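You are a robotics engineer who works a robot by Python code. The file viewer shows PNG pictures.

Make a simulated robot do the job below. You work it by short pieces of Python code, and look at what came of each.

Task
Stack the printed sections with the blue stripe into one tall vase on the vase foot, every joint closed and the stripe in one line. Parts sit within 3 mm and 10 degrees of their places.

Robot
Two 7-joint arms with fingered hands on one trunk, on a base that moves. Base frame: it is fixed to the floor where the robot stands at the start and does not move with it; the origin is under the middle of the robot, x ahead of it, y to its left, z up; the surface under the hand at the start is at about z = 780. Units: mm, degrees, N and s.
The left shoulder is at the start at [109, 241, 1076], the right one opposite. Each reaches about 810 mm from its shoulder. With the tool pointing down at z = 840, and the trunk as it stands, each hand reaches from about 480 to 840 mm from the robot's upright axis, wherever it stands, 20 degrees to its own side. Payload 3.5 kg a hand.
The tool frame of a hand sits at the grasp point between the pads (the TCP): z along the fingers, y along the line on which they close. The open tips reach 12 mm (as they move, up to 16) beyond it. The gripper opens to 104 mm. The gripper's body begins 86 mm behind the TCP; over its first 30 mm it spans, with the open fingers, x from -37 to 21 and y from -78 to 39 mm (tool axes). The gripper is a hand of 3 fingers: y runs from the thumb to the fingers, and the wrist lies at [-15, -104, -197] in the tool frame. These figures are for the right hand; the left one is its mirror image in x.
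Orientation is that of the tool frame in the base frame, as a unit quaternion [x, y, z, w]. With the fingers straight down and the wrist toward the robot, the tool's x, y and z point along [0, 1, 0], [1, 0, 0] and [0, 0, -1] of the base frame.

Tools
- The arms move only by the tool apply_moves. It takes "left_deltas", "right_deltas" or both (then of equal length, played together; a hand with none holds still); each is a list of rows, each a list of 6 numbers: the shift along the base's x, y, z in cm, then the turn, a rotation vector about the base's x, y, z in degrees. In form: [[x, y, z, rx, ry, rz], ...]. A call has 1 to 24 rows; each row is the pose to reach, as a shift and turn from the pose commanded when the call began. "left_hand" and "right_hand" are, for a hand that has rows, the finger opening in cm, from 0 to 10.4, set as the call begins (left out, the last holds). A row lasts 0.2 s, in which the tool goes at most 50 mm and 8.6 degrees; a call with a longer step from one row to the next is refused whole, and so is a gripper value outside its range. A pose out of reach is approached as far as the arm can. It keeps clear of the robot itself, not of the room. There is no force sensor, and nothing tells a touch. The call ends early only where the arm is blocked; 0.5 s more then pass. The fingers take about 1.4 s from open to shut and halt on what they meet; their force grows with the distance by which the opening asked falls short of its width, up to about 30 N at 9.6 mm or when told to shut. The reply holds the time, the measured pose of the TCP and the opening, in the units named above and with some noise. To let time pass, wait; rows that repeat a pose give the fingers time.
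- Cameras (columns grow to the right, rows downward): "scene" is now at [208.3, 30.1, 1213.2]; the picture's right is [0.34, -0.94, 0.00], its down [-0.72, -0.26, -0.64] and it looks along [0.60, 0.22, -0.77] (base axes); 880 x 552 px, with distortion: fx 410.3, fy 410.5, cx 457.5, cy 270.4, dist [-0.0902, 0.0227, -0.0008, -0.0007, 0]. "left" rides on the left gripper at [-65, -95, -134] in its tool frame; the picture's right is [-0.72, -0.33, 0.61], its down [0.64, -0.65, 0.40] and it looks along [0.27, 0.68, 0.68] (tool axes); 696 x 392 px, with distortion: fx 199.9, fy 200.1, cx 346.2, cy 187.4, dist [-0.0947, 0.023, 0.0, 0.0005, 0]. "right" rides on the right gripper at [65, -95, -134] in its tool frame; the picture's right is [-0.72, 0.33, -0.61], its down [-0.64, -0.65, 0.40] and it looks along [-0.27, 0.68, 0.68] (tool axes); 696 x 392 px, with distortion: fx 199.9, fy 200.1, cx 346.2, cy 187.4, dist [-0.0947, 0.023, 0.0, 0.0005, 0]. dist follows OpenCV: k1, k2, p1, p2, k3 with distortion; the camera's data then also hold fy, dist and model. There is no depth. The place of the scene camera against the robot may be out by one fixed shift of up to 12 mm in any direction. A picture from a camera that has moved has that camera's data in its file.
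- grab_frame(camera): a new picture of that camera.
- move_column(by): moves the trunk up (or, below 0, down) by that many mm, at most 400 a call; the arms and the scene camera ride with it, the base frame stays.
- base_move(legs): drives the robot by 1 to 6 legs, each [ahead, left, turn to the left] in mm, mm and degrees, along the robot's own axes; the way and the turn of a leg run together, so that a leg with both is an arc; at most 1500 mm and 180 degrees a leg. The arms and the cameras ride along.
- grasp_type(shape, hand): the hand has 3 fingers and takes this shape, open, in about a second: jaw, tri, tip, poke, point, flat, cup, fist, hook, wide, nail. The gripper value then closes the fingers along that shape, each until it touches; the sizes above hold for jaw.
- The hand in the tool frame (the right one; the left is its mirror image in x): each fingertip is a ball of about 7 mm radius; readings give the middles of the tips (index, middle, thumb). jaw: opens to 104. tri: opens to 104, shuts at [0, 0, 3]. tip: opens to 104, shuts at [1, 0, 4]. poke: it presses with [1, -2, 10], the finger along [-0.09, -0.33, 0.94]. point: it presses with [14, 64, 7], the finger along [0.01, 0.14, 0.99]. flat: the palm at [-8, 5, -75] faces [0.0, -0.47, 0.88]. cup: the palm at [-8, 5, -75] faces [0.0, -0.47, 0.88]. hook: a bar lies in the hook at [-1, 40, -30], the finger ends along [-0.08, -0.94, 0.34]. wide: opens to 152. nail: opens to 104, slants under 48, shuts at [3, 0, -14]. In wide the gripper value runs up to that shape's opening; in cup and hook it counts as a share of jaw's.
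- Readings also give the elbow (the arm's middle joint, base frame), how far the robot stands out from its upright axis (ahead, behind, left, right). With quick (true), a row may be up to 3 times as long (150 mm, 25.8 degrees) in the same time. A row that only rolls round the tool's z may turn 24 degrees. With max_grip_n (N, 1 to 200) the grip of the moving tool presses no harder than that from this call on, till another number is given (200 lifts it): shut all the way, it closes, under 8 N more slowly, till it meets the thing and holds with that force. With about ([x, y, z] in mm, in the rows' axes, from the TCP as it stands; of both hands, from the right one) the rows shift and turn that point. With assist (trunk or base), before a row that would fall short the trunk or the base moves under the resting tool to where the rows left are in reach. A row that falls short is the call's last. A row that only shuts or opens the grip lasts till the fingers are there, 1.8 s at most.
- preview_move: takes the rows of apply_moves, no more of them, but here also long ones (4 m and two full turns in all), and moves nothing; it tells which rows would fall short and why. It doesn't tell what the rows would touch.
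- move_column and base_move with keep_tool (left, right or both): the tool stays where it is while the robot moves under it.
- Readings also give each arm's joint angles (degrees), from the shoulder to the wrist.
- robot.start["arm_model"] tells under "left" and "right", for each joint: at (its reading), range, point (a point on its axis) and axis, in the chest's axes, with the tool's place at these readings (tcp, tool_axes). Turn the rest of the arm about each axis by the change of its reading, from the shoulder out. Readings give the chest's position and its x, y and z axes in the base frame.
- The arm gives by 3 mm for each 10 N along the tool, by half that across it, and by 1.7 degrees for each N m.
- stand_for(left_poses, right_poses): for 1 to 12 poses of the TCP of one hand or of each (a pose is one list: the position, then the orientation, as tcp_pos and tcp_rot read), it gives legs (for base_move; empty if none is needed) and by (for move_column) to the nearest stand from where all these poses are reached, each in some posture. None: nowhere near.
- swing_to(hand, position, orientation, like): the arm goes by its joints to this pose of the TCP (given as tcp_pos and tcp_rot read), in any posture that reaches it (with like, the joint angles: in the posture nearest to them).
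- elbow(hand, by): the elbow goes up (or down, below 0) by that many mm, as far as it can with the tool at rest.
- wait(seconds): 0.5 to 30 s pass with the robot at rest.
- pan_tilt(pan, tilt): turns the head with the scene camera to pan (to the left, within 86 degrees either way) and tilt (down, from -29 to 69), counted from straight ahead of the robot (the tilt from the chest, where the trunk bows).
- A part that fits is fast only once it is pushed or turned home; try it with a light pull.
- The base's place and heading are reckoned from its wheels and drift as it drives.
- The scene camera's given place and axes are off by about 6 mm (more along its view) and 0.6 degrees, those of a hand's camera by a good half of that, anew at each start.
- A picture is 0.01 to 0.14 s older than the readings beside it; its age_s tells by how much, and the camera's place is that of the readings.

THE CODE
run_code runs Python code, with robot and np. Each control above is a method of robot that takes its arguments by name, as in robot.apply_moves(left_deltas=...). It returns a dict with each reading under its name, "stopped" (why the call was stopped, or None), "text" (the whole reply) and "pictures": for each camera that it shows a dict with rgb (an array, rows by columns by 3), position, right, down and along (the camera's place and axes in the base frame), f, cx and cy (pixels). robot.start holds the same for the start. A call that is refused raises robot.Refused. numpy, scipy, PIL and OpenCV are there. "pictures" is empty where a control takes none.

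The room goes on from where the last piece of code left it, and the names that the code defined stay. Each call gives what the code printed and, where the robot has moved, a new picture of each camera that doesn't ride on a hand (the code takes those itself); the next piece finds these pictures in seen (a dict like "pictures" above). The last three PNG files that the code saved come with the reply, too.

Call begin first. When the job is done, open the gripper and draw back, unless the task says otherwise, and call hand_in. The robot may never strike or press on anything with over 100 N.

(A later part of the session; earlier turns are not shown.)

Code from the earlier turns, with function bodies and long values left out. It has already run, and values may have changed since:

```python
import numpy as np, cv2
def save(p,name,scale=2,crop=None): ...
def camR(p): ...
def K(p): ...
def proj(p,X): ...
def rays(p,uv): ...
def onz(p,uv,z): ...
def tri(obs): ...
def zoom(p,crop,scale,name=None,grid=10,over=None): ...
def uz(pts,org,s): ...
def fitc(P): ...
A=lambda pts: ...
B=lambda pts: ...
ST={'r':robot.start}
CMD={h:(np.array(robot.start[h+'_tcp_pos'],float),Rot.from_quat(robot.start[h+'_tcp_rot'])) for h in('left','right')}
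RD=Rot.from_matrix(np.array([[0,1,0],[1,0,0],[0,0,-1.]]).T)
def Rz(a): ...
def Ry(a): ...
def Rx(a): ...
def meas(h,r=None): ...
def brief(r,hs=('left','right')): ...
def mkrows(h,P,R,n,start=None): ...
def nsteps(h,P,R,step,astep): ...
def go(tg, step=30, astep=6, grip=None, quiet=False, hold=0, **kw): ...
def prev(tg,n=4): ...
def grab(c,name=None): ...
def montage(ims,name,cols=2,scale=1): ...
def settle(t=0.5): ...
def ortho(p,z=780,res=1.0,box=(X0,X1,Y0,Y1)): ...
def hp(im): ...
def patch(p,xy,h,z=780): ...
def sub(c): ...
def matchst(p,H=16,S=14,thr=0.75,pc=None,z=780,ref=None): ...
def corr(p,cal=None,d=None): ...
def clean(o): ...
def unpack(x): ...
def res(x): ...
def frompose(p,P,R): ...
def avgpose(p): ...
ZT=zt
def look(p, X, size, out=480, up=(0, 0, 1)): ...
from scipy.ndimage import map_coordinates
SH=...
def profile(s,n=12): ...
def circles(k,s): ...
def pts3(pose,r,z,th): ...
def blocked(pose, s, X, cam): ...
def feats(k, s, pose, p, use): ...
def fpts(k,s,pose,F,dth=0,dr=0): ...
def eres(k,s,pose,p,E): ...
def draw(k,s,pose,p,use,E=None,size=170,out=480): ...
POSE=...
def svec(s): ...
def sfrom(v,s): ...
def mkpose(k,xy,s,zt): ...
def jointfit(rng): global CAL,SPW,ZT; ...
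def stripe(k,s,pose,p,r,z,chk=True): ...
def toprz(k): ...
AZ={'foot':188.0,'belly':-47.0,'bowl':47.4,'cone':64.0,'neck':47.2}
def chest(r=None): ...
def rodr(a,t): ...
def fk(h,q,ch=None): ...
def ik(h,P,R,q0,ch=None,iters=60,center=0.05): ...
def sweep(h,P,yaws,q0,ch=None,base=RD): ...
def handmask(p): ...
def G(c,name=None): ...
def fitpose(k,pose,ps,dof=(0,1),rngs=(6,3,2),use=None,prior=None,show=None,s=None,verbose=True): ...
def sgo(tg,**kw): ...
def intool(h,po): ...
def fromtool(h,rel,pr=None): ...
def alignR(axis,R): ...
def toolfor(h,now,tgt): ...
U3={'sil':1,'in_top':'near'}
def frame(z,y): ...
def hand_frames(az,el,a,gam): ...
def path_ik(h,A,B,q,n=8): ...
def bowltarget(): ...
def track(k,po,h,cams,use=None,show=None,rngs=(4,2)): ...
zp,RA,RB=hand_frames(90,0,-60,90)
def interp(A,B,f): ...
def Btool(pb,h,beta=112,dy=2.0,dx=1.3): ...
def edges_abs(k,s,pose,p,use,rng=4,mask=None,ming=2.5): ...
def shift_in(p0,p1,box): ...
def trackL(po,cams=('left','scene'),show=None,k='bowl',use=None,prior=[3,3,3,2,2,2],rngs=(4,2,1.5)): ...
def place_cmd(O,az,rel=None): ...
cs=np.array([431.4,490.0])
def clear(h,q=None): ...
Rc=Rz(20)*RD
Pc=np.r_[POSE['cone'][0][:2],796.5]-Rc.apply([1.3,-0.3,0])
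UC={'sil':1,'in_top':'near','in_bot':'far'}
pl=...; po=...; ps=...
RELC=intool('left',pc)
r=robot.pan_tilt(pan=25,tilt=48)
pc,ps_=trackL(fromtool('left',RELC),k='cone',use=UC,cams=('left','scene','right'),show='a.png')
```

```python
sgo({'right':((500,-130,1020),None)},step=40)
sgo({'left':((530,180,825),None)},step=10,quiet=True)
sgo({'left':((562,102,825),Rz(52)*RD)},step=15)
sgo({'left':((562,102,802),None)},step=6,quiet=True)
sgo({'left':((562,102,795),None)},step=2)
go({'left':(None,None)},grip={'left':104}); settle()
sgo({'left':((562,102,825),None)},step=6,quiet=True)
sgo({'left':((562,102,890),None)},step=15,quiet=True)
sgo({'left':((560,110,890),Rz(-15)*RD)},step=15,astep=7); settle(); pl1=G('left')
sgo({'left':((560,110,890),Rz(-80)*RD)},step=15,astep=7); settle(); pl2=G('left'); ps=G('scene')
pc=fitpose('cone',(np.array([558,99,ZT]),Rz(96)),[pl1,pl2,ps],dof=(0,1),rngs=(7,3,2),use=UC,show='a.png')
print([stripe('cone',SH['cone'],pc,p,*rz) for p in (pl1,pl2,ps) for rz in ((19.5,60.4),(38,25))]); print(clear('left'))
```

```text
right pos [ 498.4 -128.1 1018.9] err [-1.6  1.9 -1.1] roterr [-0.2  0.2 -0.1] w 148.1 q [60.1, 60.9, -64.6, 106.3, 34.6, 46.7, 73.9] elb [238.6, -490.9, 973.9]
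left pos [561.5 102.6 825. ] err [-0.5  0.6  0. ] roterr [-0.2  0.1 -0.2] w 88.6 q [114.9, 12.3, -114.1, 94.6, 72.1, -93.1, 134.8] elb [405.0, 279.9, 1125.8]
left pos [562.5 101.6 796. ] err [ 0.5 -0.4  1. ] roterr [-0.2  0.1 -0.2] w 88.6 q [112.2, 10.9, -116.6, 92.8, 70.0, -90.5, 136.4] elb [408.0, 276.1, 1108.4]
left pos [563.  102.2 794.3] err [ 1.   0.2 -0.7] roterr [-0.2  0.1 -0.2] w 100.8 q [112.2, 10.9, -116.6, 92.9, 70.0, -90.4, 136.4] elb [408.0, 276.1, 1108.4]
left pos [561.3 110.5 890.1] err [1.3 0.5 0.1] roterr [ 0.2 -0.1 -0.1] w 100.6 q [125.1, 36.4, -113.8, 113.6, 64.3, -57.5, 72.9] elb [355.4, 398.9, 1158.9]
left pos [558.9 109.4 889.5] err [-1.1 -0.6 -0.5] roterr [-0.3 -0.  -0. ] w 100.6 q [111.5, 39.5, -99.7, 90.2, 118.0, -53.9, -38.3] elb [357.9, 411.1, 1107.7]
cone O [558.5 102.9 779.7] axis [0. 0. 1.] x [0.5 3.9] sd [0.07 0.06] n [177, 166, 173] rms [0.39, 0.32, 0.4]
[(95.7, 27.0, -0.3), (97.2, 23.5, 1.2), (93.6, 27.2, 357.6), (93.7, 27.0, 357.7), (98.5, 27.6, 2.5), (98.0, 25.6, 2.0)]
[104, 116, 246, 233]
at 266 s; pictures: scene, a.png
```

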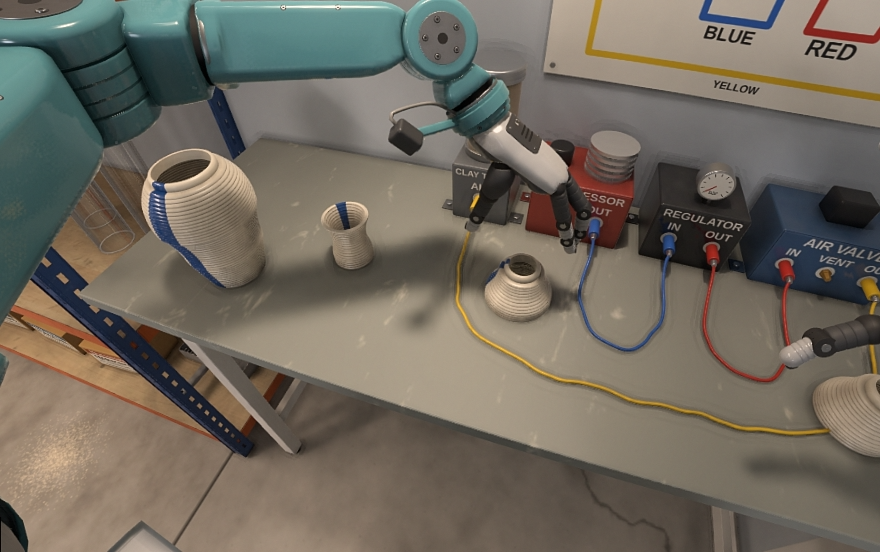

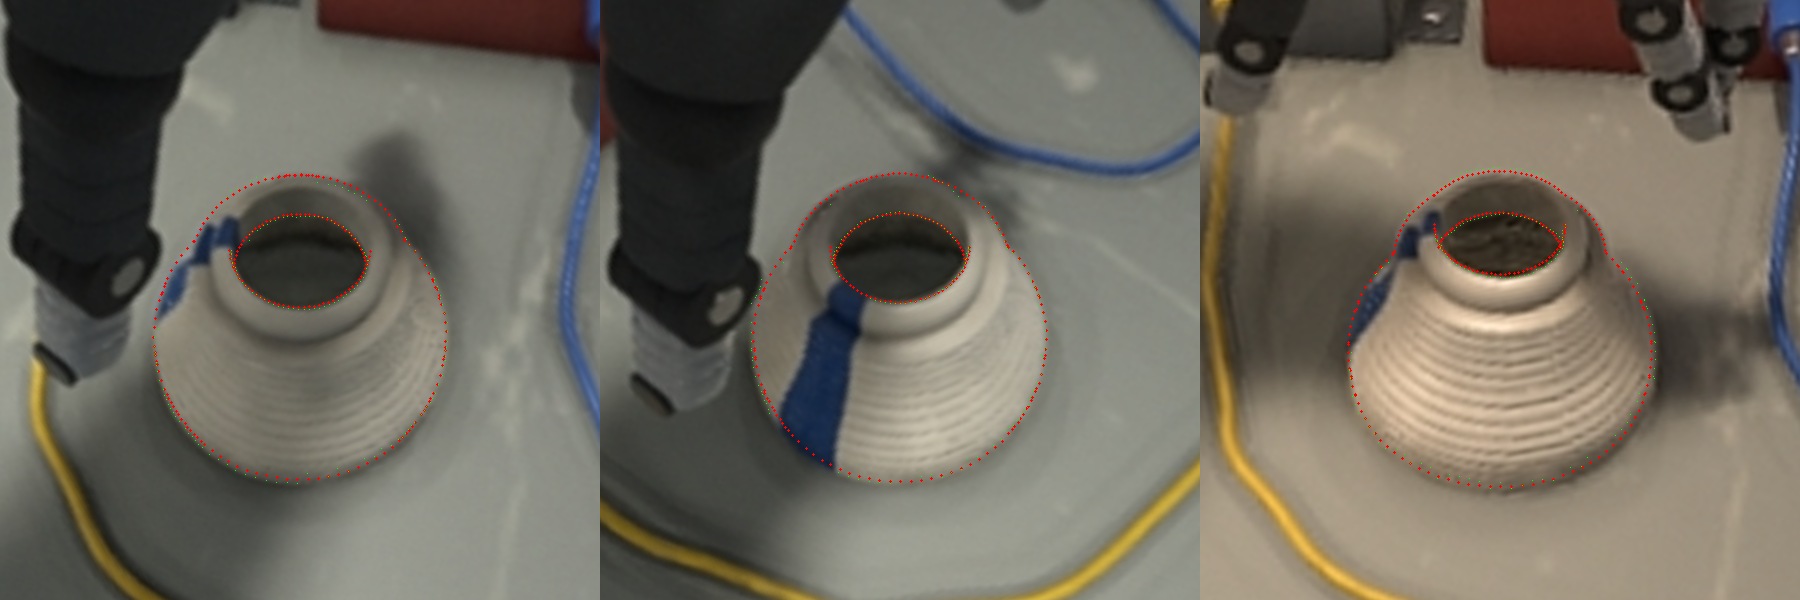

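```python
POSE['cone']=(pc[0],Rz(95))
Rc=Rz(-108)*RD
Pc=np.r_[pc[0][:2],796.3]-Rc.apply([1.3,-1.5,0])
sgo({'left':(Pc+[0,0,85],Rc)},step=15,astep=6,grip={'left':104}); print(clear('left'))
for dz in (45,15,0):
    sgo({'left':(Pc+[0,0,dz],Rc)},step=10 if dz else 5,quiet=True); settle()
    pl=G('left'); ps=G('scene')
    po=fitpose('cone',POSE['cone'],[pl],dof=(0,1),rngs=(5,2),use=UC); po2=fitpose('cone',POSE['cone'],[ps],dof=(0,1),rngs=(5,2),use=UC)
    c=clear('left'); print(dz,meas('left')[0],'in tool',intool('left',po)[0].round(1),'elbow',ST['r']['left_elbow'],c)
    if np.linalg.norm(po2[0]-POSE['cone'][0])>3.5 or min(c)<40: raise RuntimeError('check')
go({'left':(None,None)},grip={'left':60},max_grip_n=15); settle(1)
pc,_=trackL(POSE['cone'],k='cone',use=UC); RELC=intool('left',pc)
sgo({'left':(CMD['left'][0]+[0,0,15],None)},step=5); settle()
pc,ps_=trackL(fromtool('left',RELC),k='cone',use=UC,show='a.png'); RELC=intool('left',pc)
print([stripe('cone',SH['cone'],pc,p,*rz) for p in ps_ for rz in ((19.5,60.4),(38,25))])
```

```text
left pos [556.2 102.4 883. ] err [-0.6  0.5  1.7] roterr [-0.2 -0.1 -0.3] w 100.6 q [106.9, 30.3, -94.2, 74.1, 127.6, -73.2, -70.5] elb [384.1, 368.2, 1087.6]
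[96, 108, 267, 221]
cone O [559.1 104.1 779.7] axis [0. 0. 1.] x [0.5 1.2] sd [0.08 0.1 ] n [119] rms [0.17]
cone O [557.8 102.2 779.7] axis [0. 0. 1.] x [-0.8 -0.7] sd [0.14 0.13] n [159] rms [0.29]
45 [556.2 102.9 839.5] in tool [ 2.5 -1.9 59.8] elbow [384.5, 365.3, 1067.8] [78, 90, 254, 208]
cone O [558.9 104.3 779.7] axis [0. 0. 1.] x [0.4 1.4] sd [0.08 0.13] n [101] rms [0.23]
cone O [557.9 102.5 779.7] axis [0. 0. 1.] x [-0.6 -0.4] sd [0.18 0.18] n [110] rms [0.31]
15 [556.1 102.1 810.7] in tool [ 2.  -2.9 31. ] elbow [381.6, 365.4, 1051.7] [70, 82, 246, 204]
cone O [560.1 103.1 779.7] axis [0. 0. 1.] x [1.6 0.2] sd [0.1  0.14] n [75] rms [0.2]
cone O [557.5 102.3 779.7] axis [0. 0. 1.] x [-1.1 -0.6] sd [0.2  0.21] n [84] rms [0.37]
0 [557.3 101.1 795.4] in tool [ 2.1 -2.8 15.7] elbow [384.7, 361.5, 1043.8] [66, 78, 242, 203]
left pos [557.3 101.2 795.1] err [ 0.5 -0.7 -1.2] roterr [ 0.1  0.1 -0.1] w 86.9 q [97.7, 28.9, -96.0, 71.1, 124.1, -66.9, -76.3] elb [384.7, 361.5, 1043.8]
t 275.0 O [560.2 101.6 779. ] ax [-0.026 -0.005  1.   ] | tool [ 2.7 -1.2 16.1] [-0.025  0.011 -1.   ] w 86.9 [[-5.7, 47.5, 4.6], [10.8, 48.3, 3.8], [0.6, -47.6, 4.2]]
left pos [556.7 102.1 810.4] err [-0.1  0.2 -0.9] roterr [ 0.1  0.1 -0.1] w 86.9 q [99.1, 29.3, -95.2, 72.0, 124.2, -68.1, -74.9] elb [382.1, 361.2, 1052.5]
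t 276.4 O [558.1 101.6 791.5] ax [ 0.055 -0.017  0.998] | tool [ 1.4  0.1 19. ] [ 0.056 -0.002 -0.998] w 86.9 [[-5.7, 47.5, 4.6], [10.8, 48.3, 3.8], [0.6, -47.6, 4.2]]
[None, (92.0, 29.3, 357.0), None, (88.0, 31.7, 353.0)]
at 276 s; pictures: scene, a.png
```

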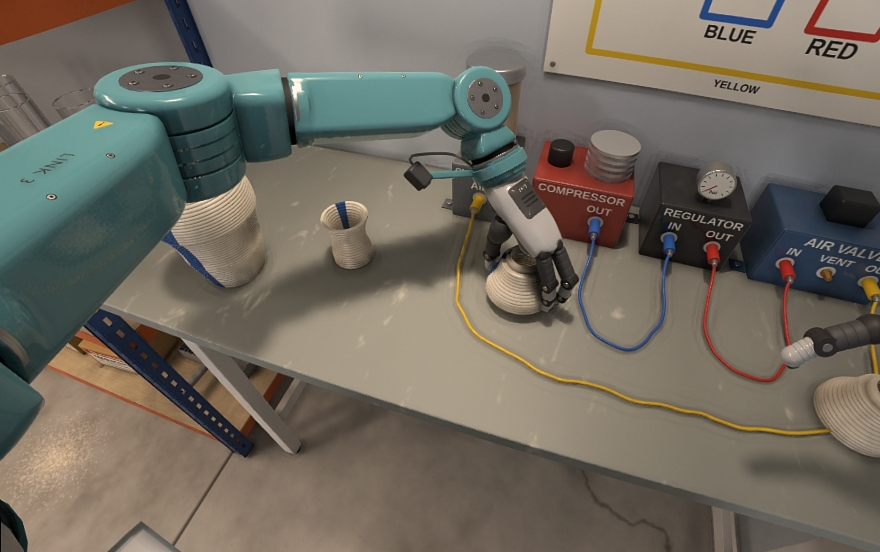

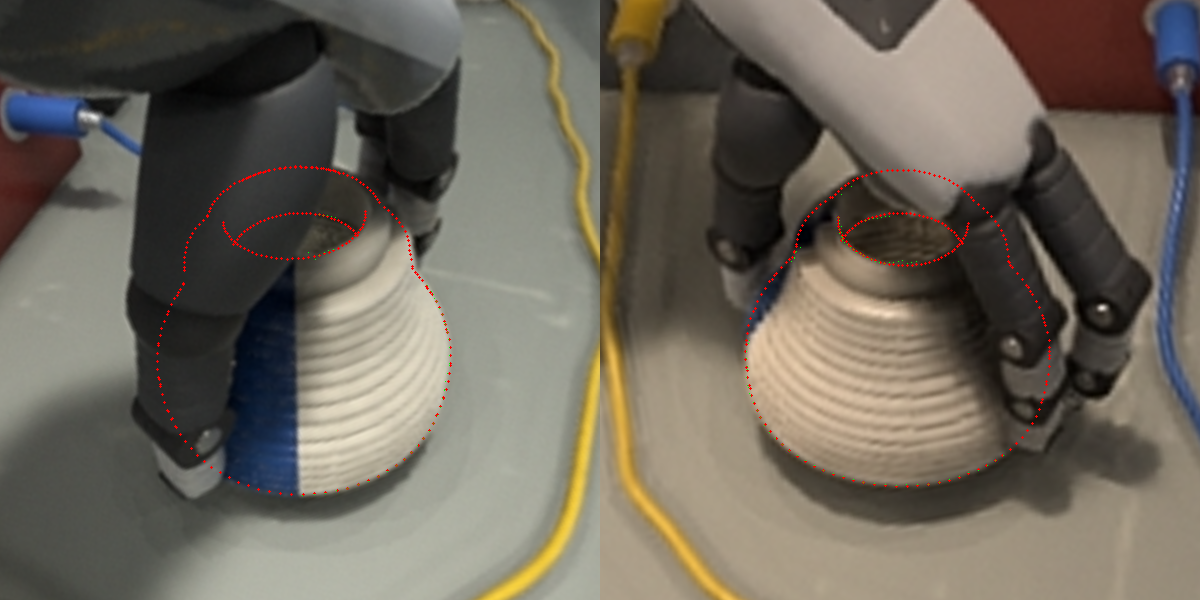

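```python
RELC=(np.array([1.5,-1.0,17.0]),(Rz(-108)*RD).inv()*Rz(94))
sgo({'left':((550,130,930),Rz(-90)*RD)},step=18,astep=4); print(clear('left'))
sgo({'left':((510,300,1015),Rz(-50)*RD)},step=18,astep=4); print(clear('left'))
sgo({'left':place_cmd(np.r_[cs,998],-172,RELC)},step=15,astep=4)
sgo({'left':place_cmd(np.r_[cs,968],-172,RELC)},step=6)
r=robot.pan_tilt(pan=58,tilt=25); ST['r']=r
sgo({'right':((510,210,1015),RA)},step=45); settle()
pc,ps_=trackL(fromtool('left',RELC),k='cone',use=UC,cams=('left','scene','right'),show='a.png',prior=[4,4,4,4,4,4],rngs=(5,3,2))
montage([draw('bowl',SH['bowl'],POSE['bowl'],q,U3,size=200,out=600) for q in ps_],'b.png',3)
```

```text
left pos [549.1 130.4 930.4] err [-0.9  0.4  0.4] roterr [-0.1 -0.  -0.2] w 86.8 q [114.7, 40.9, -95.7, 87.5, 125.0, -65.5, -49.6] elb [351.4, 414.6, 1117.8]
[113, 125, 249, 223]
left pos [ 511.3  301.2 1013.9] err [ 1.3  1.2 -1.1] roterr [0.1 0.1 0.1] w 86.6 q [129.1, 71.4, -95.7, 104.4, 112.4, -69.9, -16.0] elb [219.1, 515.1, 1131.1]
[183, 172, 161, 200]
left pos [ 433.9  489.2 1014.6] err [ 1.9  0.9 -0.4] roterr [-0.1 -0.1  0. ] w 86.5 q [131.6, 98.4, -86.4, 106.9, 98.1, -83.2, -3.5] elb [91.8, 543.1, 1071.5]
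left pos [433.6 488.9 984.1] err [ 1.6  0.6 -0.9] roterr [-0.   0.  -0.1] w 86.5 q [128.7, 101.2, -89.1, 109.8, 97.0, -77.8, -4.2] elb [79.5, 542.8, 1063.3]
right pos [ 509.2  211.3 1013.5] err [-0.8  1.3 -1.5] roterr [-0.   0.1 -0.1] w 148.1 q [60.9, 2.5, -63.9, 84.0, 32.7, 19.1, 47.5] elb [334.6, -229.4, 875.0]
t 289.7 O [431.9 490.9 969.3] ax [0.007 0.02  1.   ] | tool [ 1.5 -2.3 15. ] [ 0.021  0.002 -1.   ] w 86.5 [[-6.0, 48.2, 5.2], [11.5, 47.8, 4.1], [0.0, -49.2, 4.0]]
at 290 s; pictures: scene, a.png, b.png
```

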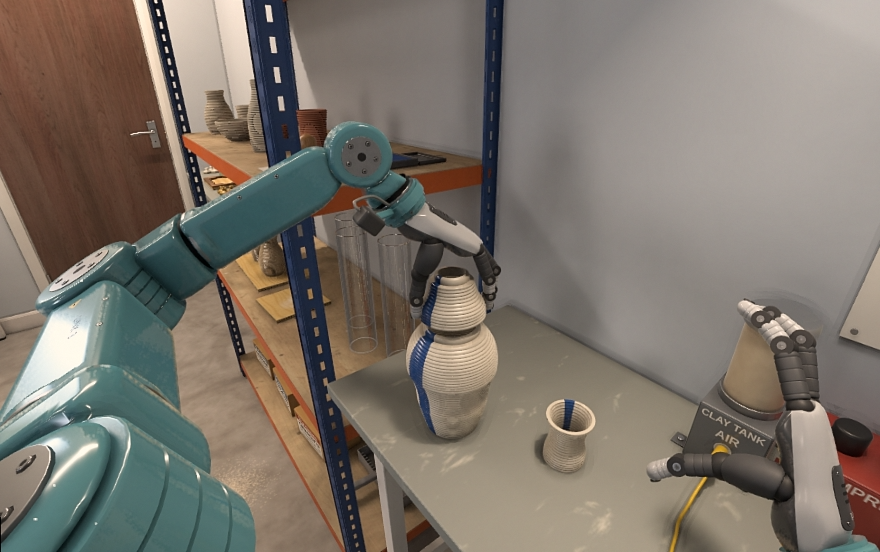

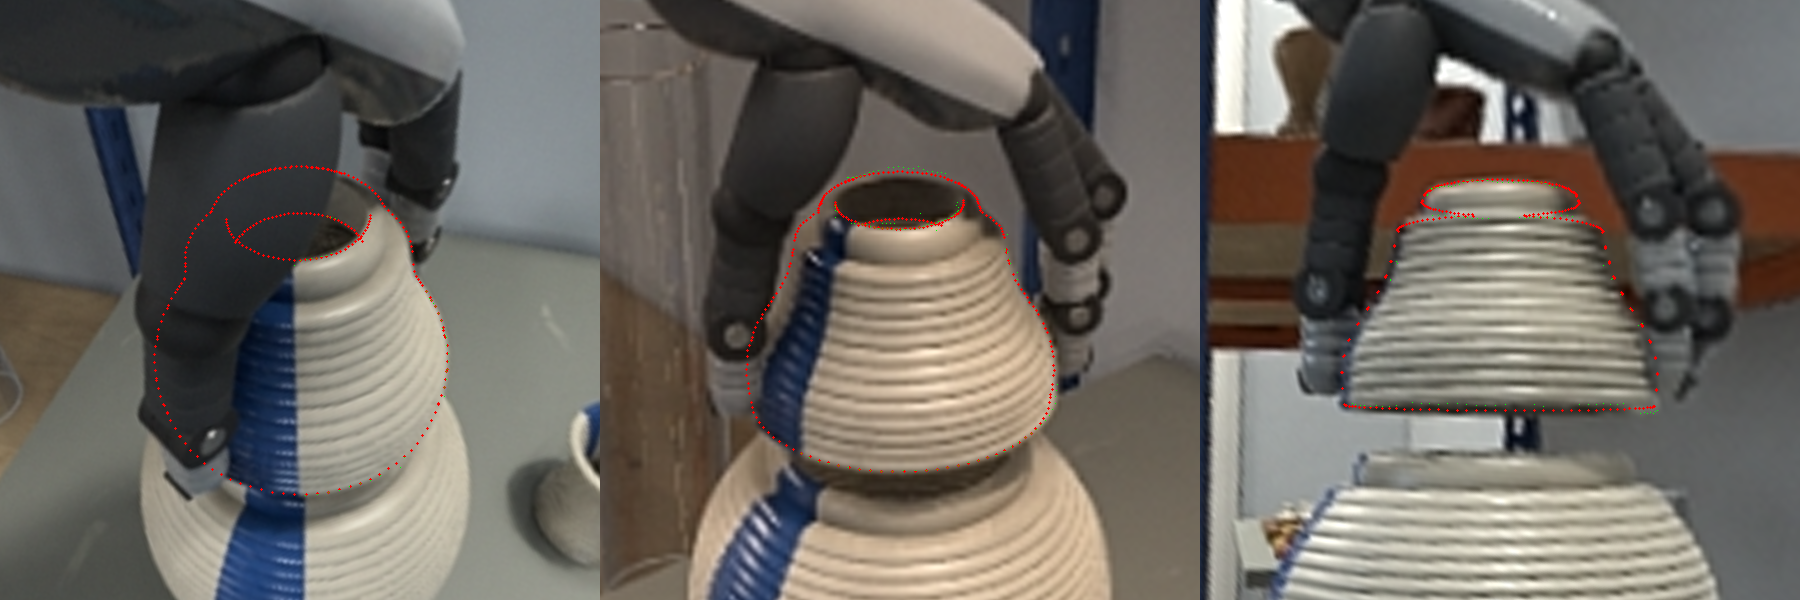

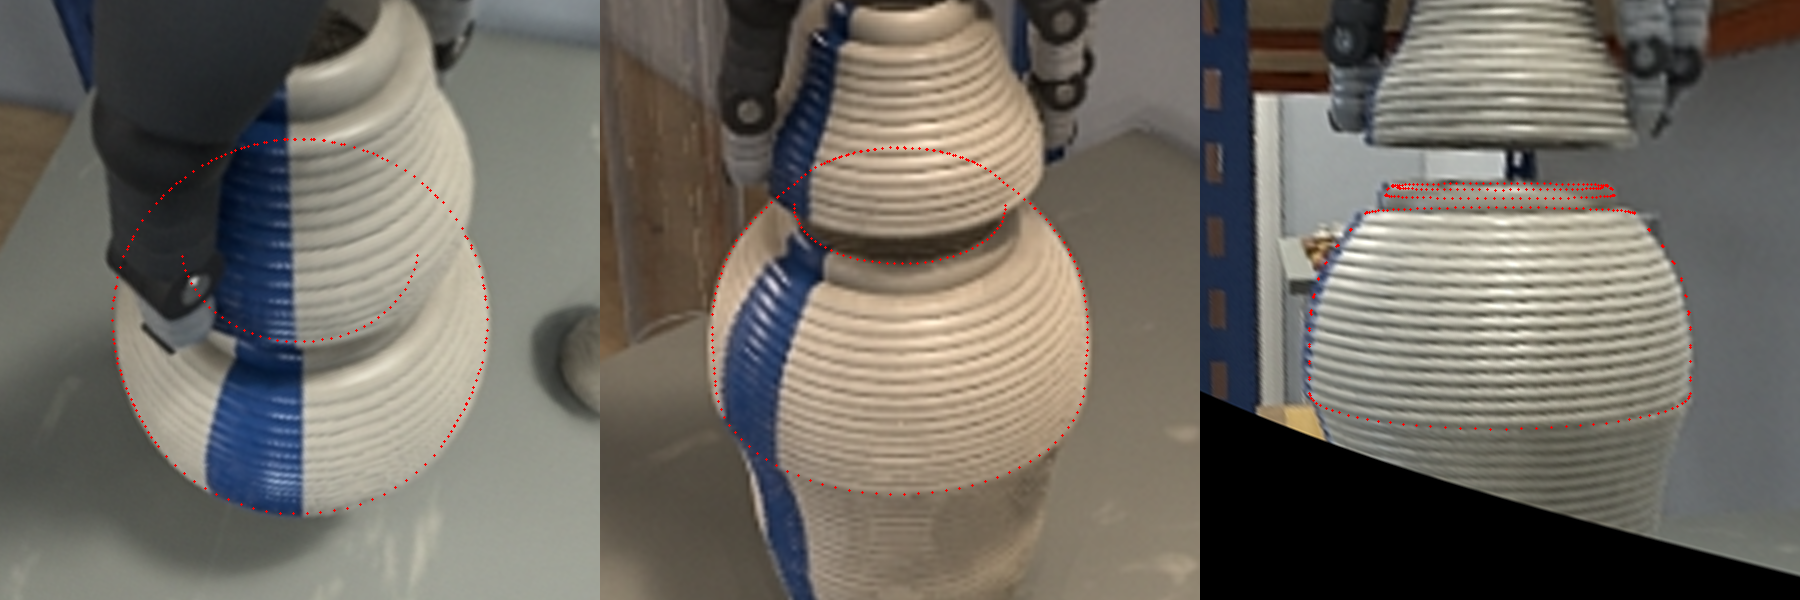

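```python
def stripe_edges(pose,p,r,z,span=28):
    th=np.radians(np.arange(-span,span,.25)); X=pts3(pose,r,z,th); uv=proj(p,X); im=p['rgb'].astype(np.float32)
    v=map_coordinates(im[...,0],[uv[:,1],uv[:,0]],order=1); from scipy.ndimage import gaussian_filter1d as gf
    g=np.gradient(gf(v,3)); a0=np.degrees(np.arctan2(*pose[1].apply([1,0,0])[[1,0]])); d=np.degrees(th)
    lo=d<-4; hi=d>4
    return round(a0+d[lo][g[lo].argmin()],1),round(a0+d[hi][g[hi].argmax()],1)
cs=np.array([431.0,490.0]); POSE['bowl']=(np.r_[cs,887.0],Rz(-172))
now=(pc[0],alignR([0.005,0.015,1],Rz(-174.3)))
tgt=(np.r_[cs,959],Rz(-171.8))
go({'left':toolfor('left',now,tgt)},step=3,astep=1.5); settle()
pc,ps_=trackL(tgt,k='cone',use=UC,cams=('left','scene','right'),show='a.png',rngs=(3,2))
for p in ps_[:2]: print('cone',[stripe_edges(pc,p,r_,z_) for r_,z_ in((43.5,6),(41,20))],'bowl',[stripe_edges(POSE['bowl'],p,r_,z_) for r_,z_ in((50,53),(56.5,44))])
```

```text
left pos [431.8 487.4 975. ] err [0.6 0.2 0.3] roterr [0.2 0.2 0.1] w 86.5 q [127.5, 102.3, -89.5, 112.8, 93.7, -76.2, -0.5] elb [73.2, 540.8, 1061.6]
t 291.3 O [433.6 490.4 958.3] ax [-0.043  0.034  0.998] | tool [ 2.8  1.2 16.8] [ 0.043 -0.049 -0.998] w 86.5 [[-6.0, 48.2, 5.2], [11.5, 47.8, 4.1], [0.0, -49.2, 4.0]]
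cone [(np.float64(-183.0), np.float64(-156.8)), (np.float64(-187.5), np.float64(-156.0))] bowl [(np.float64(-184.0), np.float64(-156.8)), (np.float64(-184.0), np.float64(-156.8))]
cone [(np.float64(-194.5), np.float64(-161.5)), (np.float64(-190.5), np.float64(-158.8))] bowl [(np.float64(-184.5), np.float64(-157.8)), (np.float64(-184.8), np.float64(-157.5))]
at 291 s; pictures: scene, a.png
```

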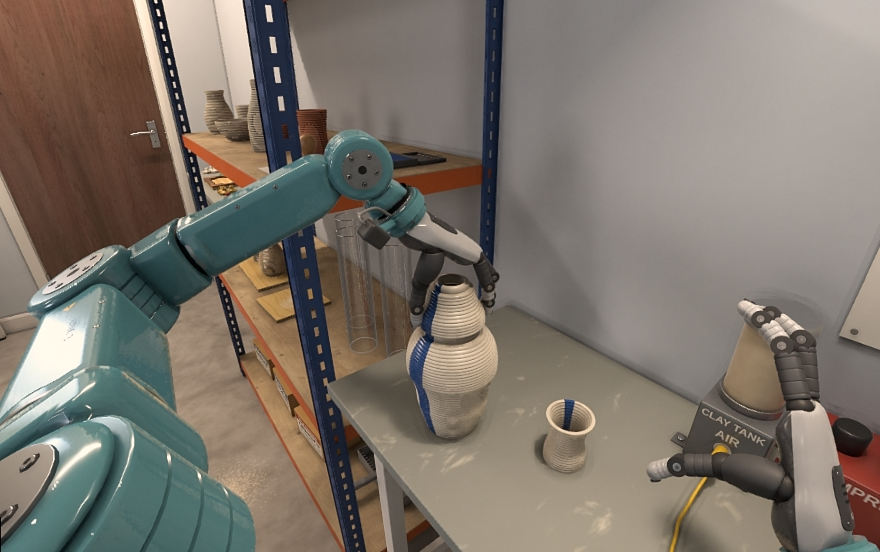

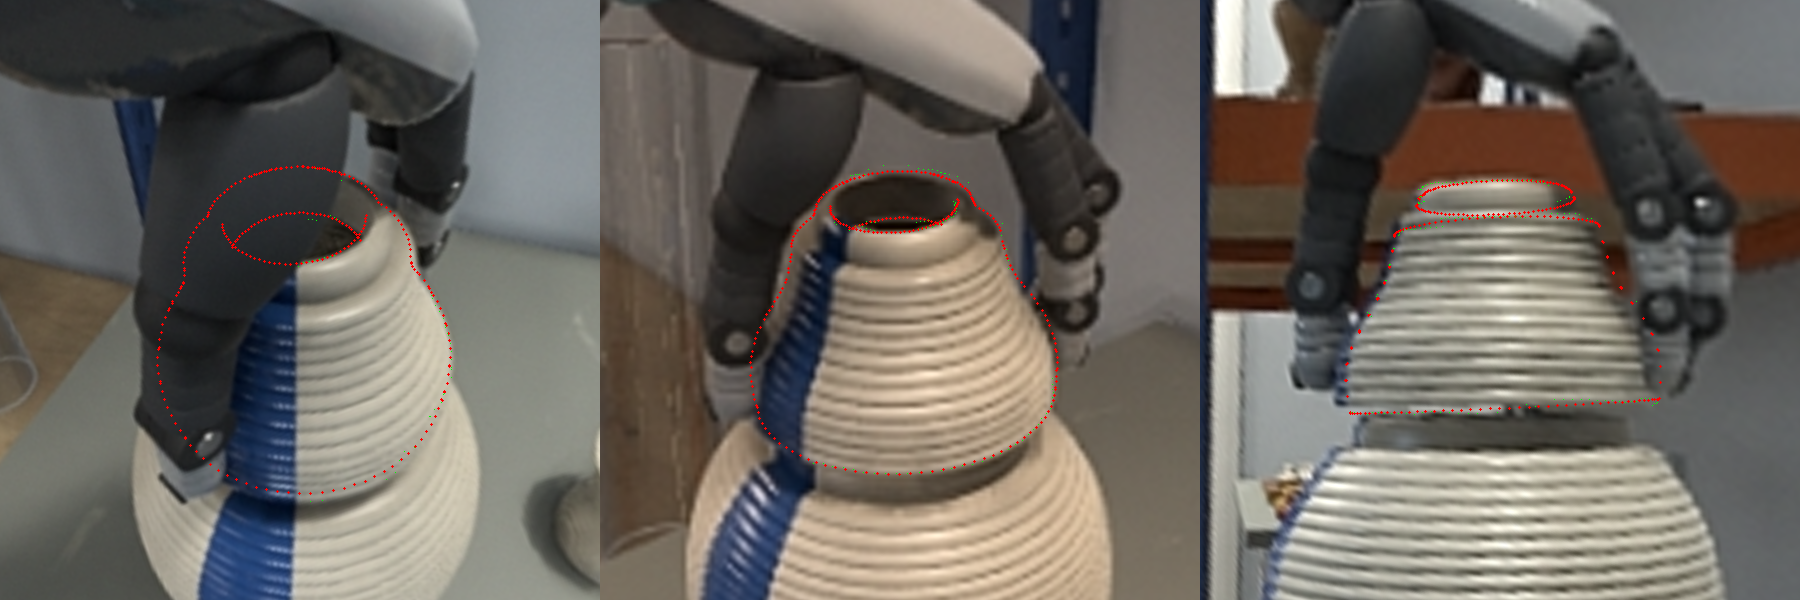

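```python
def overlay2(items,p,X,size=130,out=640):
    q=look(p,X,size,out); im=q['rgb'].copy()
    for (k,pose,col) in items:
        F=feats(k,SH[k],pose,p,{'sil':1,'in_top':'near'})
        for u in proj(q,fpts(k,SH[k],pose,F)): cv2.circle(im,tuple(np.round(u).astype(int)),1,col,-1)
    return im
montage([overlay2([('cone',tgt,(255,0,0)),('bowl',POSE['bowl'],(0,255,255))],p,np.r_[cs,960],150) for p in ps_],'a.png',3)
for pp in ([ps_[0]],[ps_[1]],ps_[:2]): fitpose('cone',tgt,pp,dof=(0,1),rngs=(3,2),use={'sil':1,'in_top':'near'})
```

```text
cone O [430.8 489.5 959. ] axis [0. 0. 1.] x [-0.2 -0.5] sd [0.18 0.14] n [46] rms [0.28]
cone O [431.9 491.1 959. ] axis [0. 0. 1.] x [0.9 1.1] sd [0.28 0.22] n [93] rms [0.31]
cone O [431.8 490.4 959. ] axis [0. 0. 1.] x [0.8 0.4] sd [0.18 0.14] n [44, 92] rms [0.53, 0.31]
at 291 s; pictures: a.png
```

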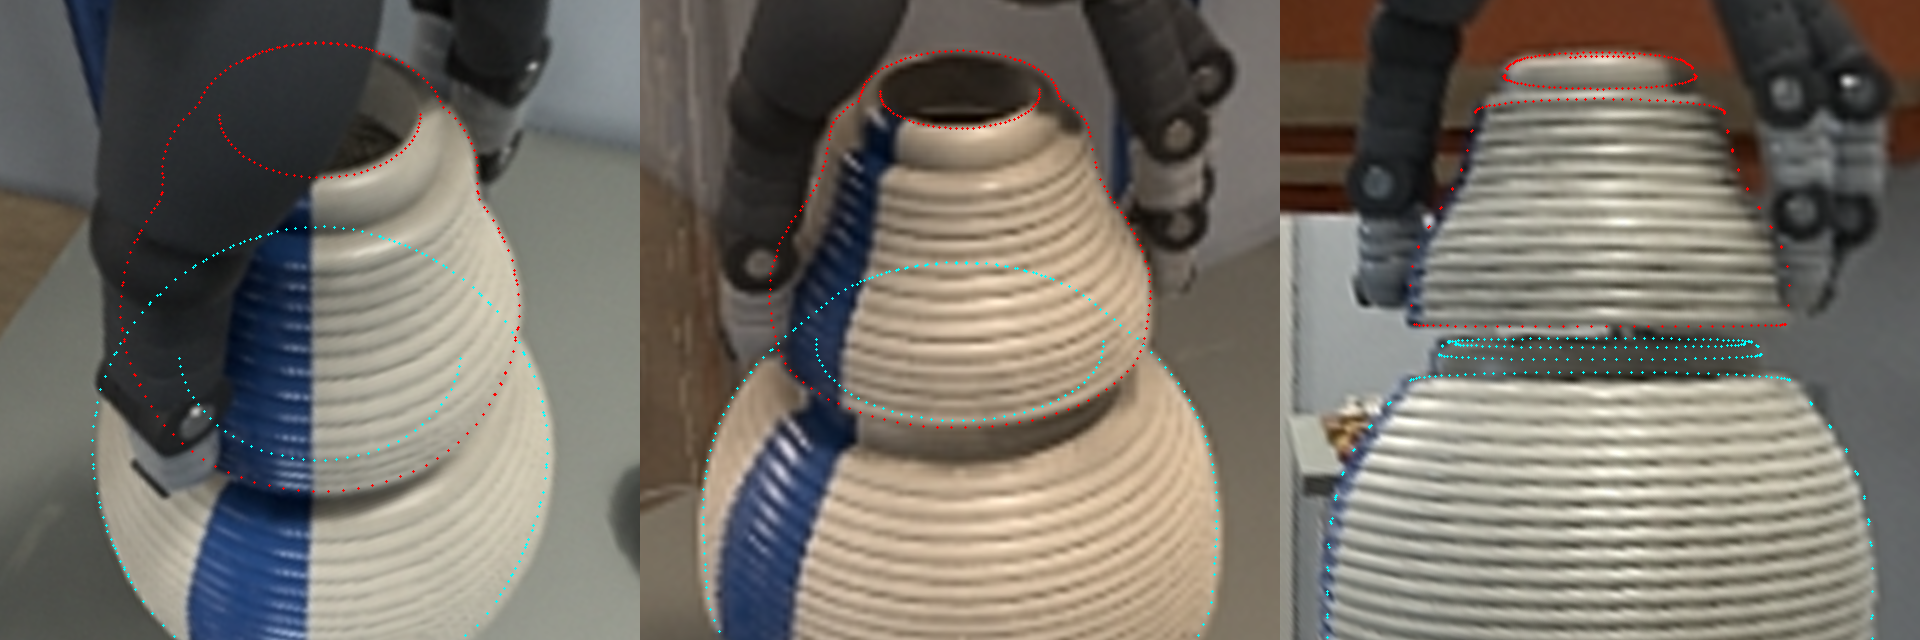

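```python
go({'left':(CMD['left'][0]-[0,0,7],None)},step=1.5); settle()
a=[G(c) for c in('scene','right')]
go({'left':(CMD['left'][0]-[0,0,7.5],None)},step=1.5); settle()
b=[G(c) for c in('left','scene','right')]
montage([look(p,np.r_[cs,955],150,640) for p in [a[1]]+b[1:]],'a.png',3)
```

```text
left pos [430.7 486.4 968.7] err [-0.5 -0.8  1. ] roterr [0.2 0.1 0.1] w 86.1 q [126.8, 102.9, -90.2, 113.4, 93.4, -74.9, -0.6] elb [73.7, 541.9, 1061.3]
left pos [431.9 487.3 963.7] err [0.7 0.1 3.5] roterr [ 0.2 -0.   0.1] w 85.4 q [126.3, 103.2, -90.7, 113.7, 93.1, -73.8, -0.7] elb [73.9, 542.7, 1058.8]
at 295 s; pictures: scene, a.png
```

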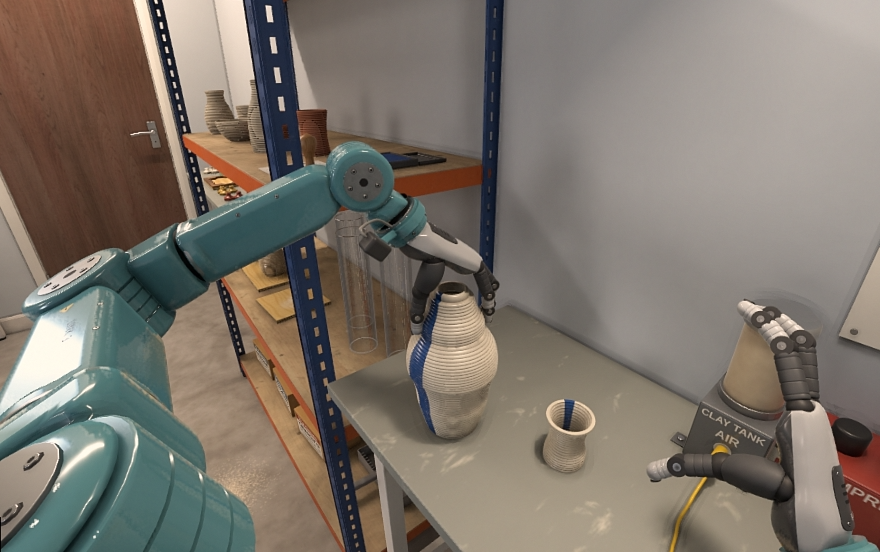

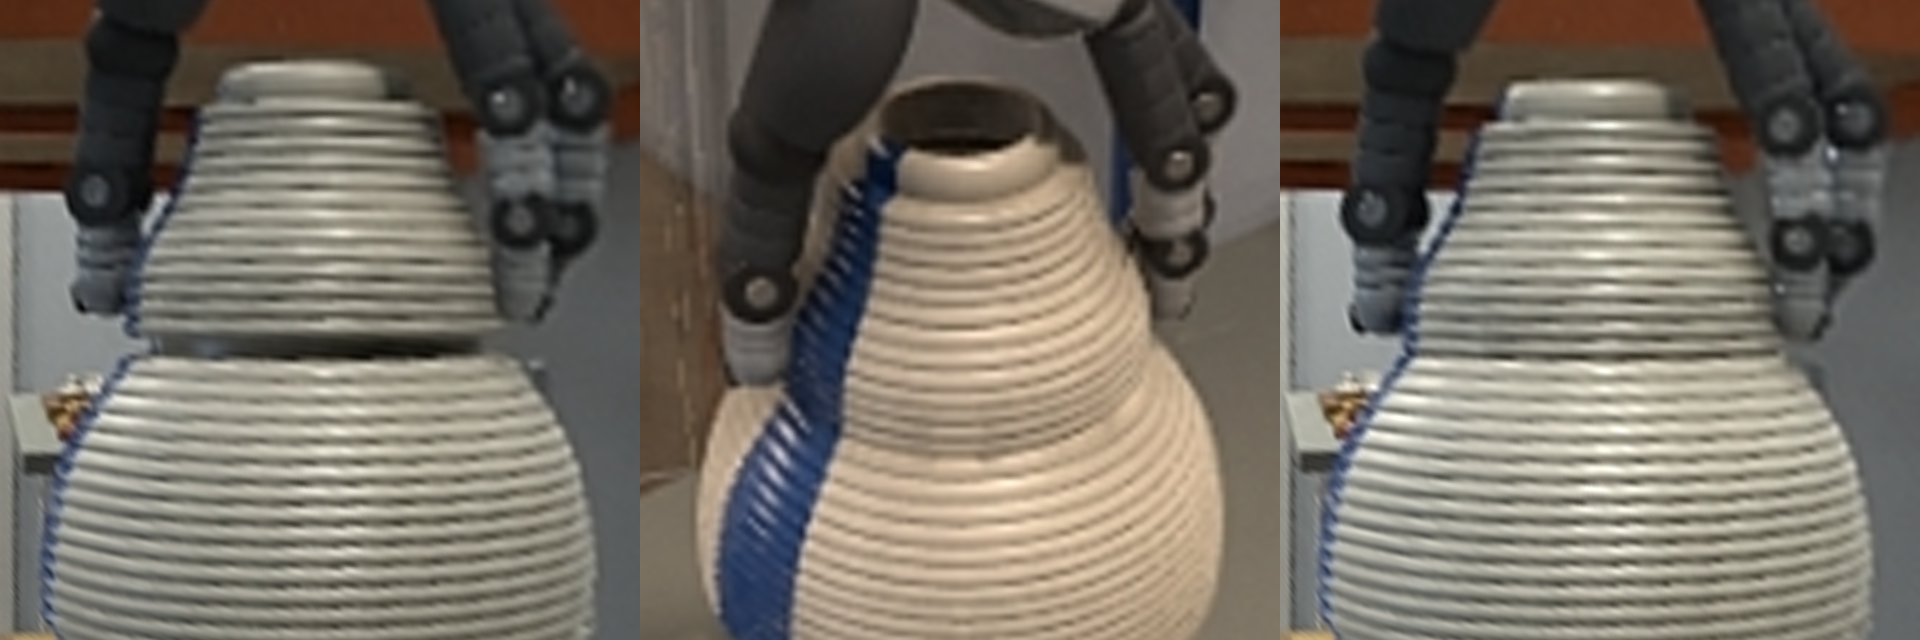

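```python
go({'left':(CMD['left'][0]+[0,0,2.5],None)},step=1.5,quiet=True)
go({'left':(None,None)},grip={'left':104}); settle()
go({'left':(CMD['left'][0]+[0,0,30],None)},step=6,quiet=True)
sgo({'left':(np.r_[cs+[0,15],1060],None)},step=15); settle()
ps_=[G(c) for c in('left','scene','right')]
for pp in ([ps_[0]],[ps_[1]],ps_[:2]): pc=fitpose('cone',(np.r_[cs,946.5],Rz(-172)),pp,dof=(0,1,2) if len(pp)>1 else (0,1),rngs=(3,2),use=UC)
POSE['cone']=pc
print([stripe_edges(pc,p,r_,z_) for r_,z_ in((41,20),(33,35)) for p in ps_[:2]])
montage([overlay2([('cone',pc,(255,0,0))],p,np.r_[cs,965],150) for p in ps_],'a.png',3)
STACK=[(64,780,925),(46,925,970),(32,970,1009)]
sgo({'right':((500,-130,1020),None)},step=45)
Rn=Rz(12)*RD
Pn=np.r_[POSE['neck'][0][:2],849.3]-Rn.apply([1.3,-1.0,0])
sgo({'left':((527,346,1050),Rn)},step=20); print(clear('left'))
```

```text
left pos [431.8 487.3 963.7] err [0.6 0.1 1. ] roterr [0.3 0.1 0.1] w 99.8 q [126.2, 103.2, -90.6, 113.6, 93.2, -73.9, -0.6] elb [68.5, 542.5, 1062.1]
left pos [ 431.4  506.7 1060.3] err [0.4 1.7 0.3] roterr [0.2 0.1 0.1] w 99.8 q [130.3, 94.1, -77.2, 101.0, 97.1, -91.2, -2.7] elb [114.0, 544.5, 1081.2]
cone O [431.1 490.8 946.5] axis [0. 0. 1.] x [0.1 0.8] sd [0.1  0.08] n [185] rms [0.25]
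cone O [431.7 492.8 946.5] axis [0. 0. 1.] x [0.7 2.8] sd [0.13 0.15] n [202] rms [0.23]
cone O [430.3 490.4 948. ] axis [0. 0. 1.] x [-0.7  0.4  1.5] sd [0.1  0.1  0.12] n [189, 200] rms [0.17, 0.14]
[(np.float64(-183.5), np.float64(-156.2)), (np.float64(-184.0), np.float64(-155.8)), (np.float64(-183.2), np.float64(-156.0)), (np.float64(-182.5), np.float64(-154.5))]
right pos [ 498.8 -128.6 1018.5] err [-1.2  1.4 -1.5] roterr [-0.2  0.2 -0. ] w 148.1 q [60.8, 61.6, -64.4, 107.3, 35.1, 46.2, 74.0] elb [240.4, -490.6, 969.0]
left pos [ 525.7  346.1 1051.1] err [-1.3  0.1  1.1] roterr [-0.1  0.1  0. ] w 99.8 q [126.5, 68.7, -83.0, 112.7, 77.9, -91.4, 53.6] elb [233.7, 509.9, 1136.2]
[150, 148, 157, 238]
at 306 s; pictures: scene, a.png
```

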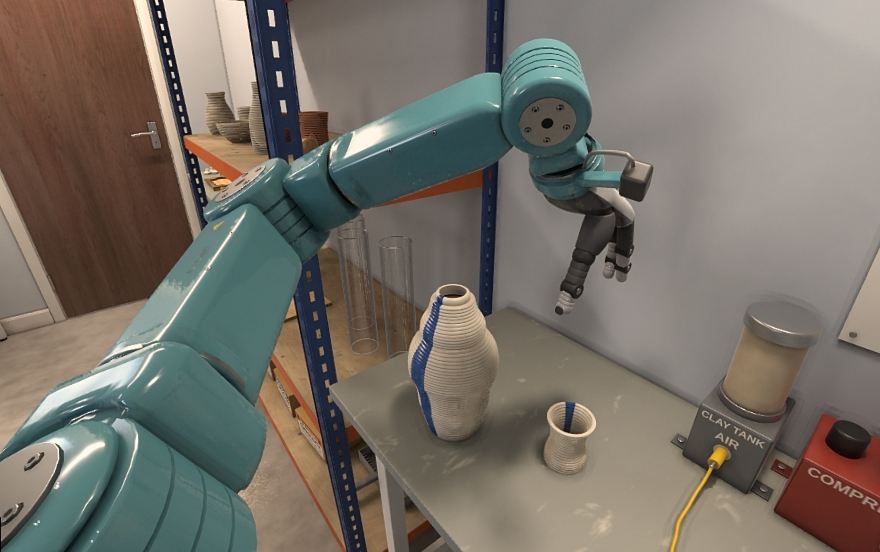

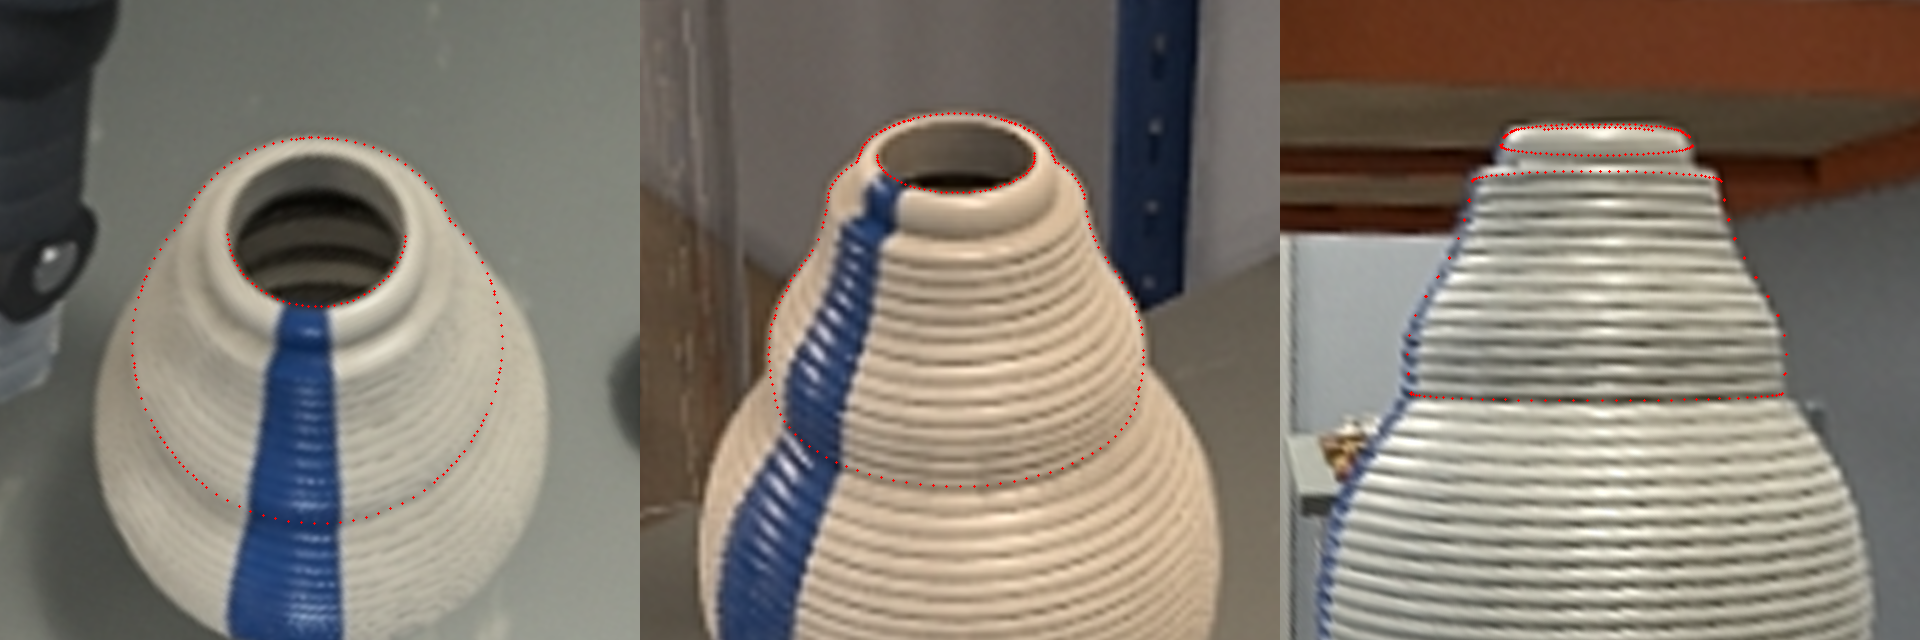

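```python
r=robot.pan_tilt(pan=40,tilt=38); ST['r']=r
r=robot.elbow(hand='left',by=60); ST['r']=r; brief(r,('left',))
UN={'sil':1,'in_top':'all'}
for dz in (120,70,35,12,0):
    sgo({'left':(Pn+[0,0,dz],Rn)},step=15 if dz>30 else 6,quiet=True,grip={'left':90}); settle()
    pl=G('left'); ps=G('scene')
    po=fitpose('neck',POSE['neck'],[pl],dof=(0,1),rngs=(5,2),use=UN)
    c=clear('left'); print(dz,meas('left')[0],'in tool',intool('left',po)[0].round(1),'elbow',ST['r']['left_elbow'],c)
    if np.linalg.norm(po[0]-POSE['neck'][0])>3.5 or min(c)<40: break
montage([draw('neck',SH['neck'],po,q,UN,size=180,out=600) for q in (pl,ps)],'a.png',2)
```

```text
left pos [ 524.7  345.7 1052. ] err [-2.3 -0.3  2. ] roterr [-0.1  0.1 -0.1] w 99.8 q [160.3, 65.5, -124.0, 112.7, 86.3, -77.4, 55.5] elb [201.3, 503.7, 1188.7]
neck O [525.5 344.8 779.7] axis [0. 0. 1.] x [-1.3 -1.7] sd [0.1  0.11] n [178] rms [0.17]
120 [526.7 345.2 968.5] in tool [  0.1  -1.  188.8] elbow [208.3, 517.4, 1141.0] [176, 127, 107, 194]
neck O [526.6 345.7 779.7] axis [0. 0. 1.] x [-0.1 -0.8] sd [0.09 0.1 ] n [171] rms [0.17]
70 [527.3 344.7 919.7] in tool [  1.3  -0.3 140. ] elbow [210.1, 519.9, 1129.6] [165, 95, 90, 177]
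neck O [526.9 346.3 779.7] axis [0. 0. 1.] x [ 0.2 -0.2] sd [0.09 0.09] n [139] rms [0.21]
35 [527.  345.3 884.3] in tool [  1.1   0.3 104.6] elbow [213.1, 519.9, 1124.3] [160, 75, 76, 164]
neck O [526.6 346.6 779.7] axis [0. 0. 1.] x [-0.1  0.2] sd [0.1  0.09] n [136] rms [0.21]
12 [528.2 345.8 861.4] in tool [ 1.3 -1.2 81.7] elbow [218.1, 522.6, 1113.6] [151, 62, 67, 155]
neck O [525.7 346.  779.7] axis [0. 0. 1.] x [-1.  -0.5] sd [0.09 0.08] n [135] rms [0.2]
0 [527.5 345.4 848.9] in tool [ 1.  -1.5 69.2] elbow [220.9, 521.0, 1107.8] [148, 56, 63, 150]
at 317 s; pictures: scene, a.png
```

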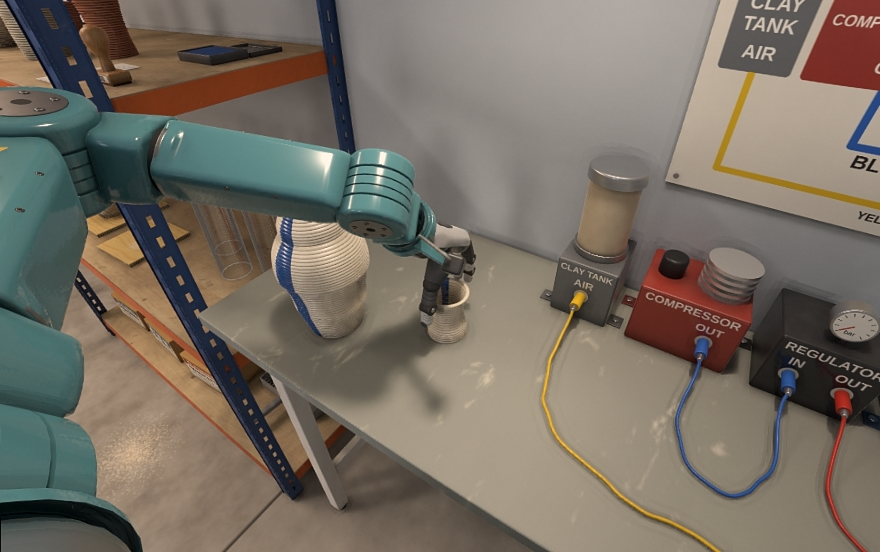

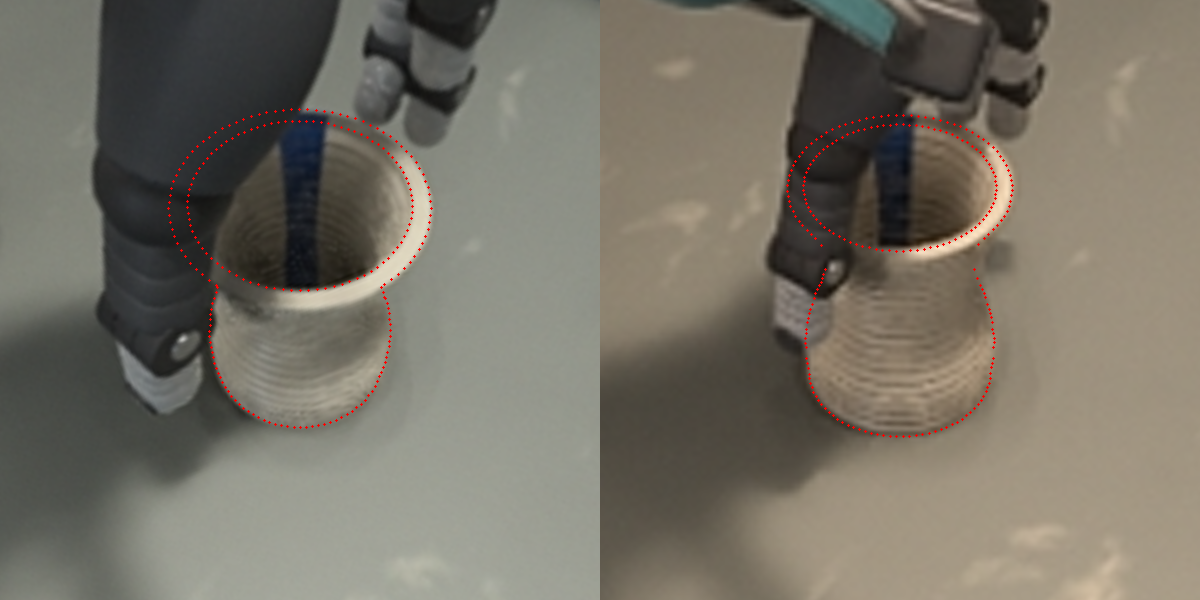

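```python
go({'left':(None,None)},grip={'left':73},quiet=True); settle()
go({'left':(None,None)},grip={'left':40},max_grip_n=12); settle(1)
pn_=(POSE['neck'][0],Rz(AZ['neck']))
pn_,_=trackL(pn_,k='neck',use=UN,prior=[4,4,4,5,5,5]); RELN=intool('left',pn_)
sgo({'left':(CMD['left'][0]+[0,0,15],None)},step=5); settle()
pn_,ps_=trackL(fromtool('left',RELN),k='neck',use=UN,prior=[4,4,4,5,5,5],show='a.png'); RELN=intool('left',pn_)
```

```text
left pos [527.5 345.5 848.5] err [-0.5  0.1 -0.8] roterr [-0.1  0.1 -0.1] w 51.7 q [129.1, 72.4, -124.1, 122.5, 54.5, -61.9, 72.9] elb [220.9, 521.0, 1107.8]
t 321.1 O [523.1 344.5 783.6] ax [0.007 0.006 1.   ] | tool [ 0.  -4.5 65. ] [ 0.003  0.007 -1.   ] w 51.0 [[-6.2, 31.8, 4.1], [11.0, 31.6, 4.4], [-0.3, -34.7, 2.6]]
left pos [528.7 345.2 862.8] err [ 0.7 -0.2 -1.5] roterr [-0.1  0.1 -0.1] w 51.0 q [130.7, 72.8, -122.8, 122.8, 56.9, -63.5, 71.1] elb [217.0, 524.2, 1110.7]
t 322.7 O [523.6 345.9 796.1] ax [0.017 0.008 1.   ] | tool [ 1.7 -4.9 66.6] [ 0.003  0.017 -1.   ] w 51.4 [[-6.2, 31.8, 4.1], [11.0, 31.6, 4.4], [1.6, -36.6, 3.4]]
at 323 s; pictures: scene, a.png
```

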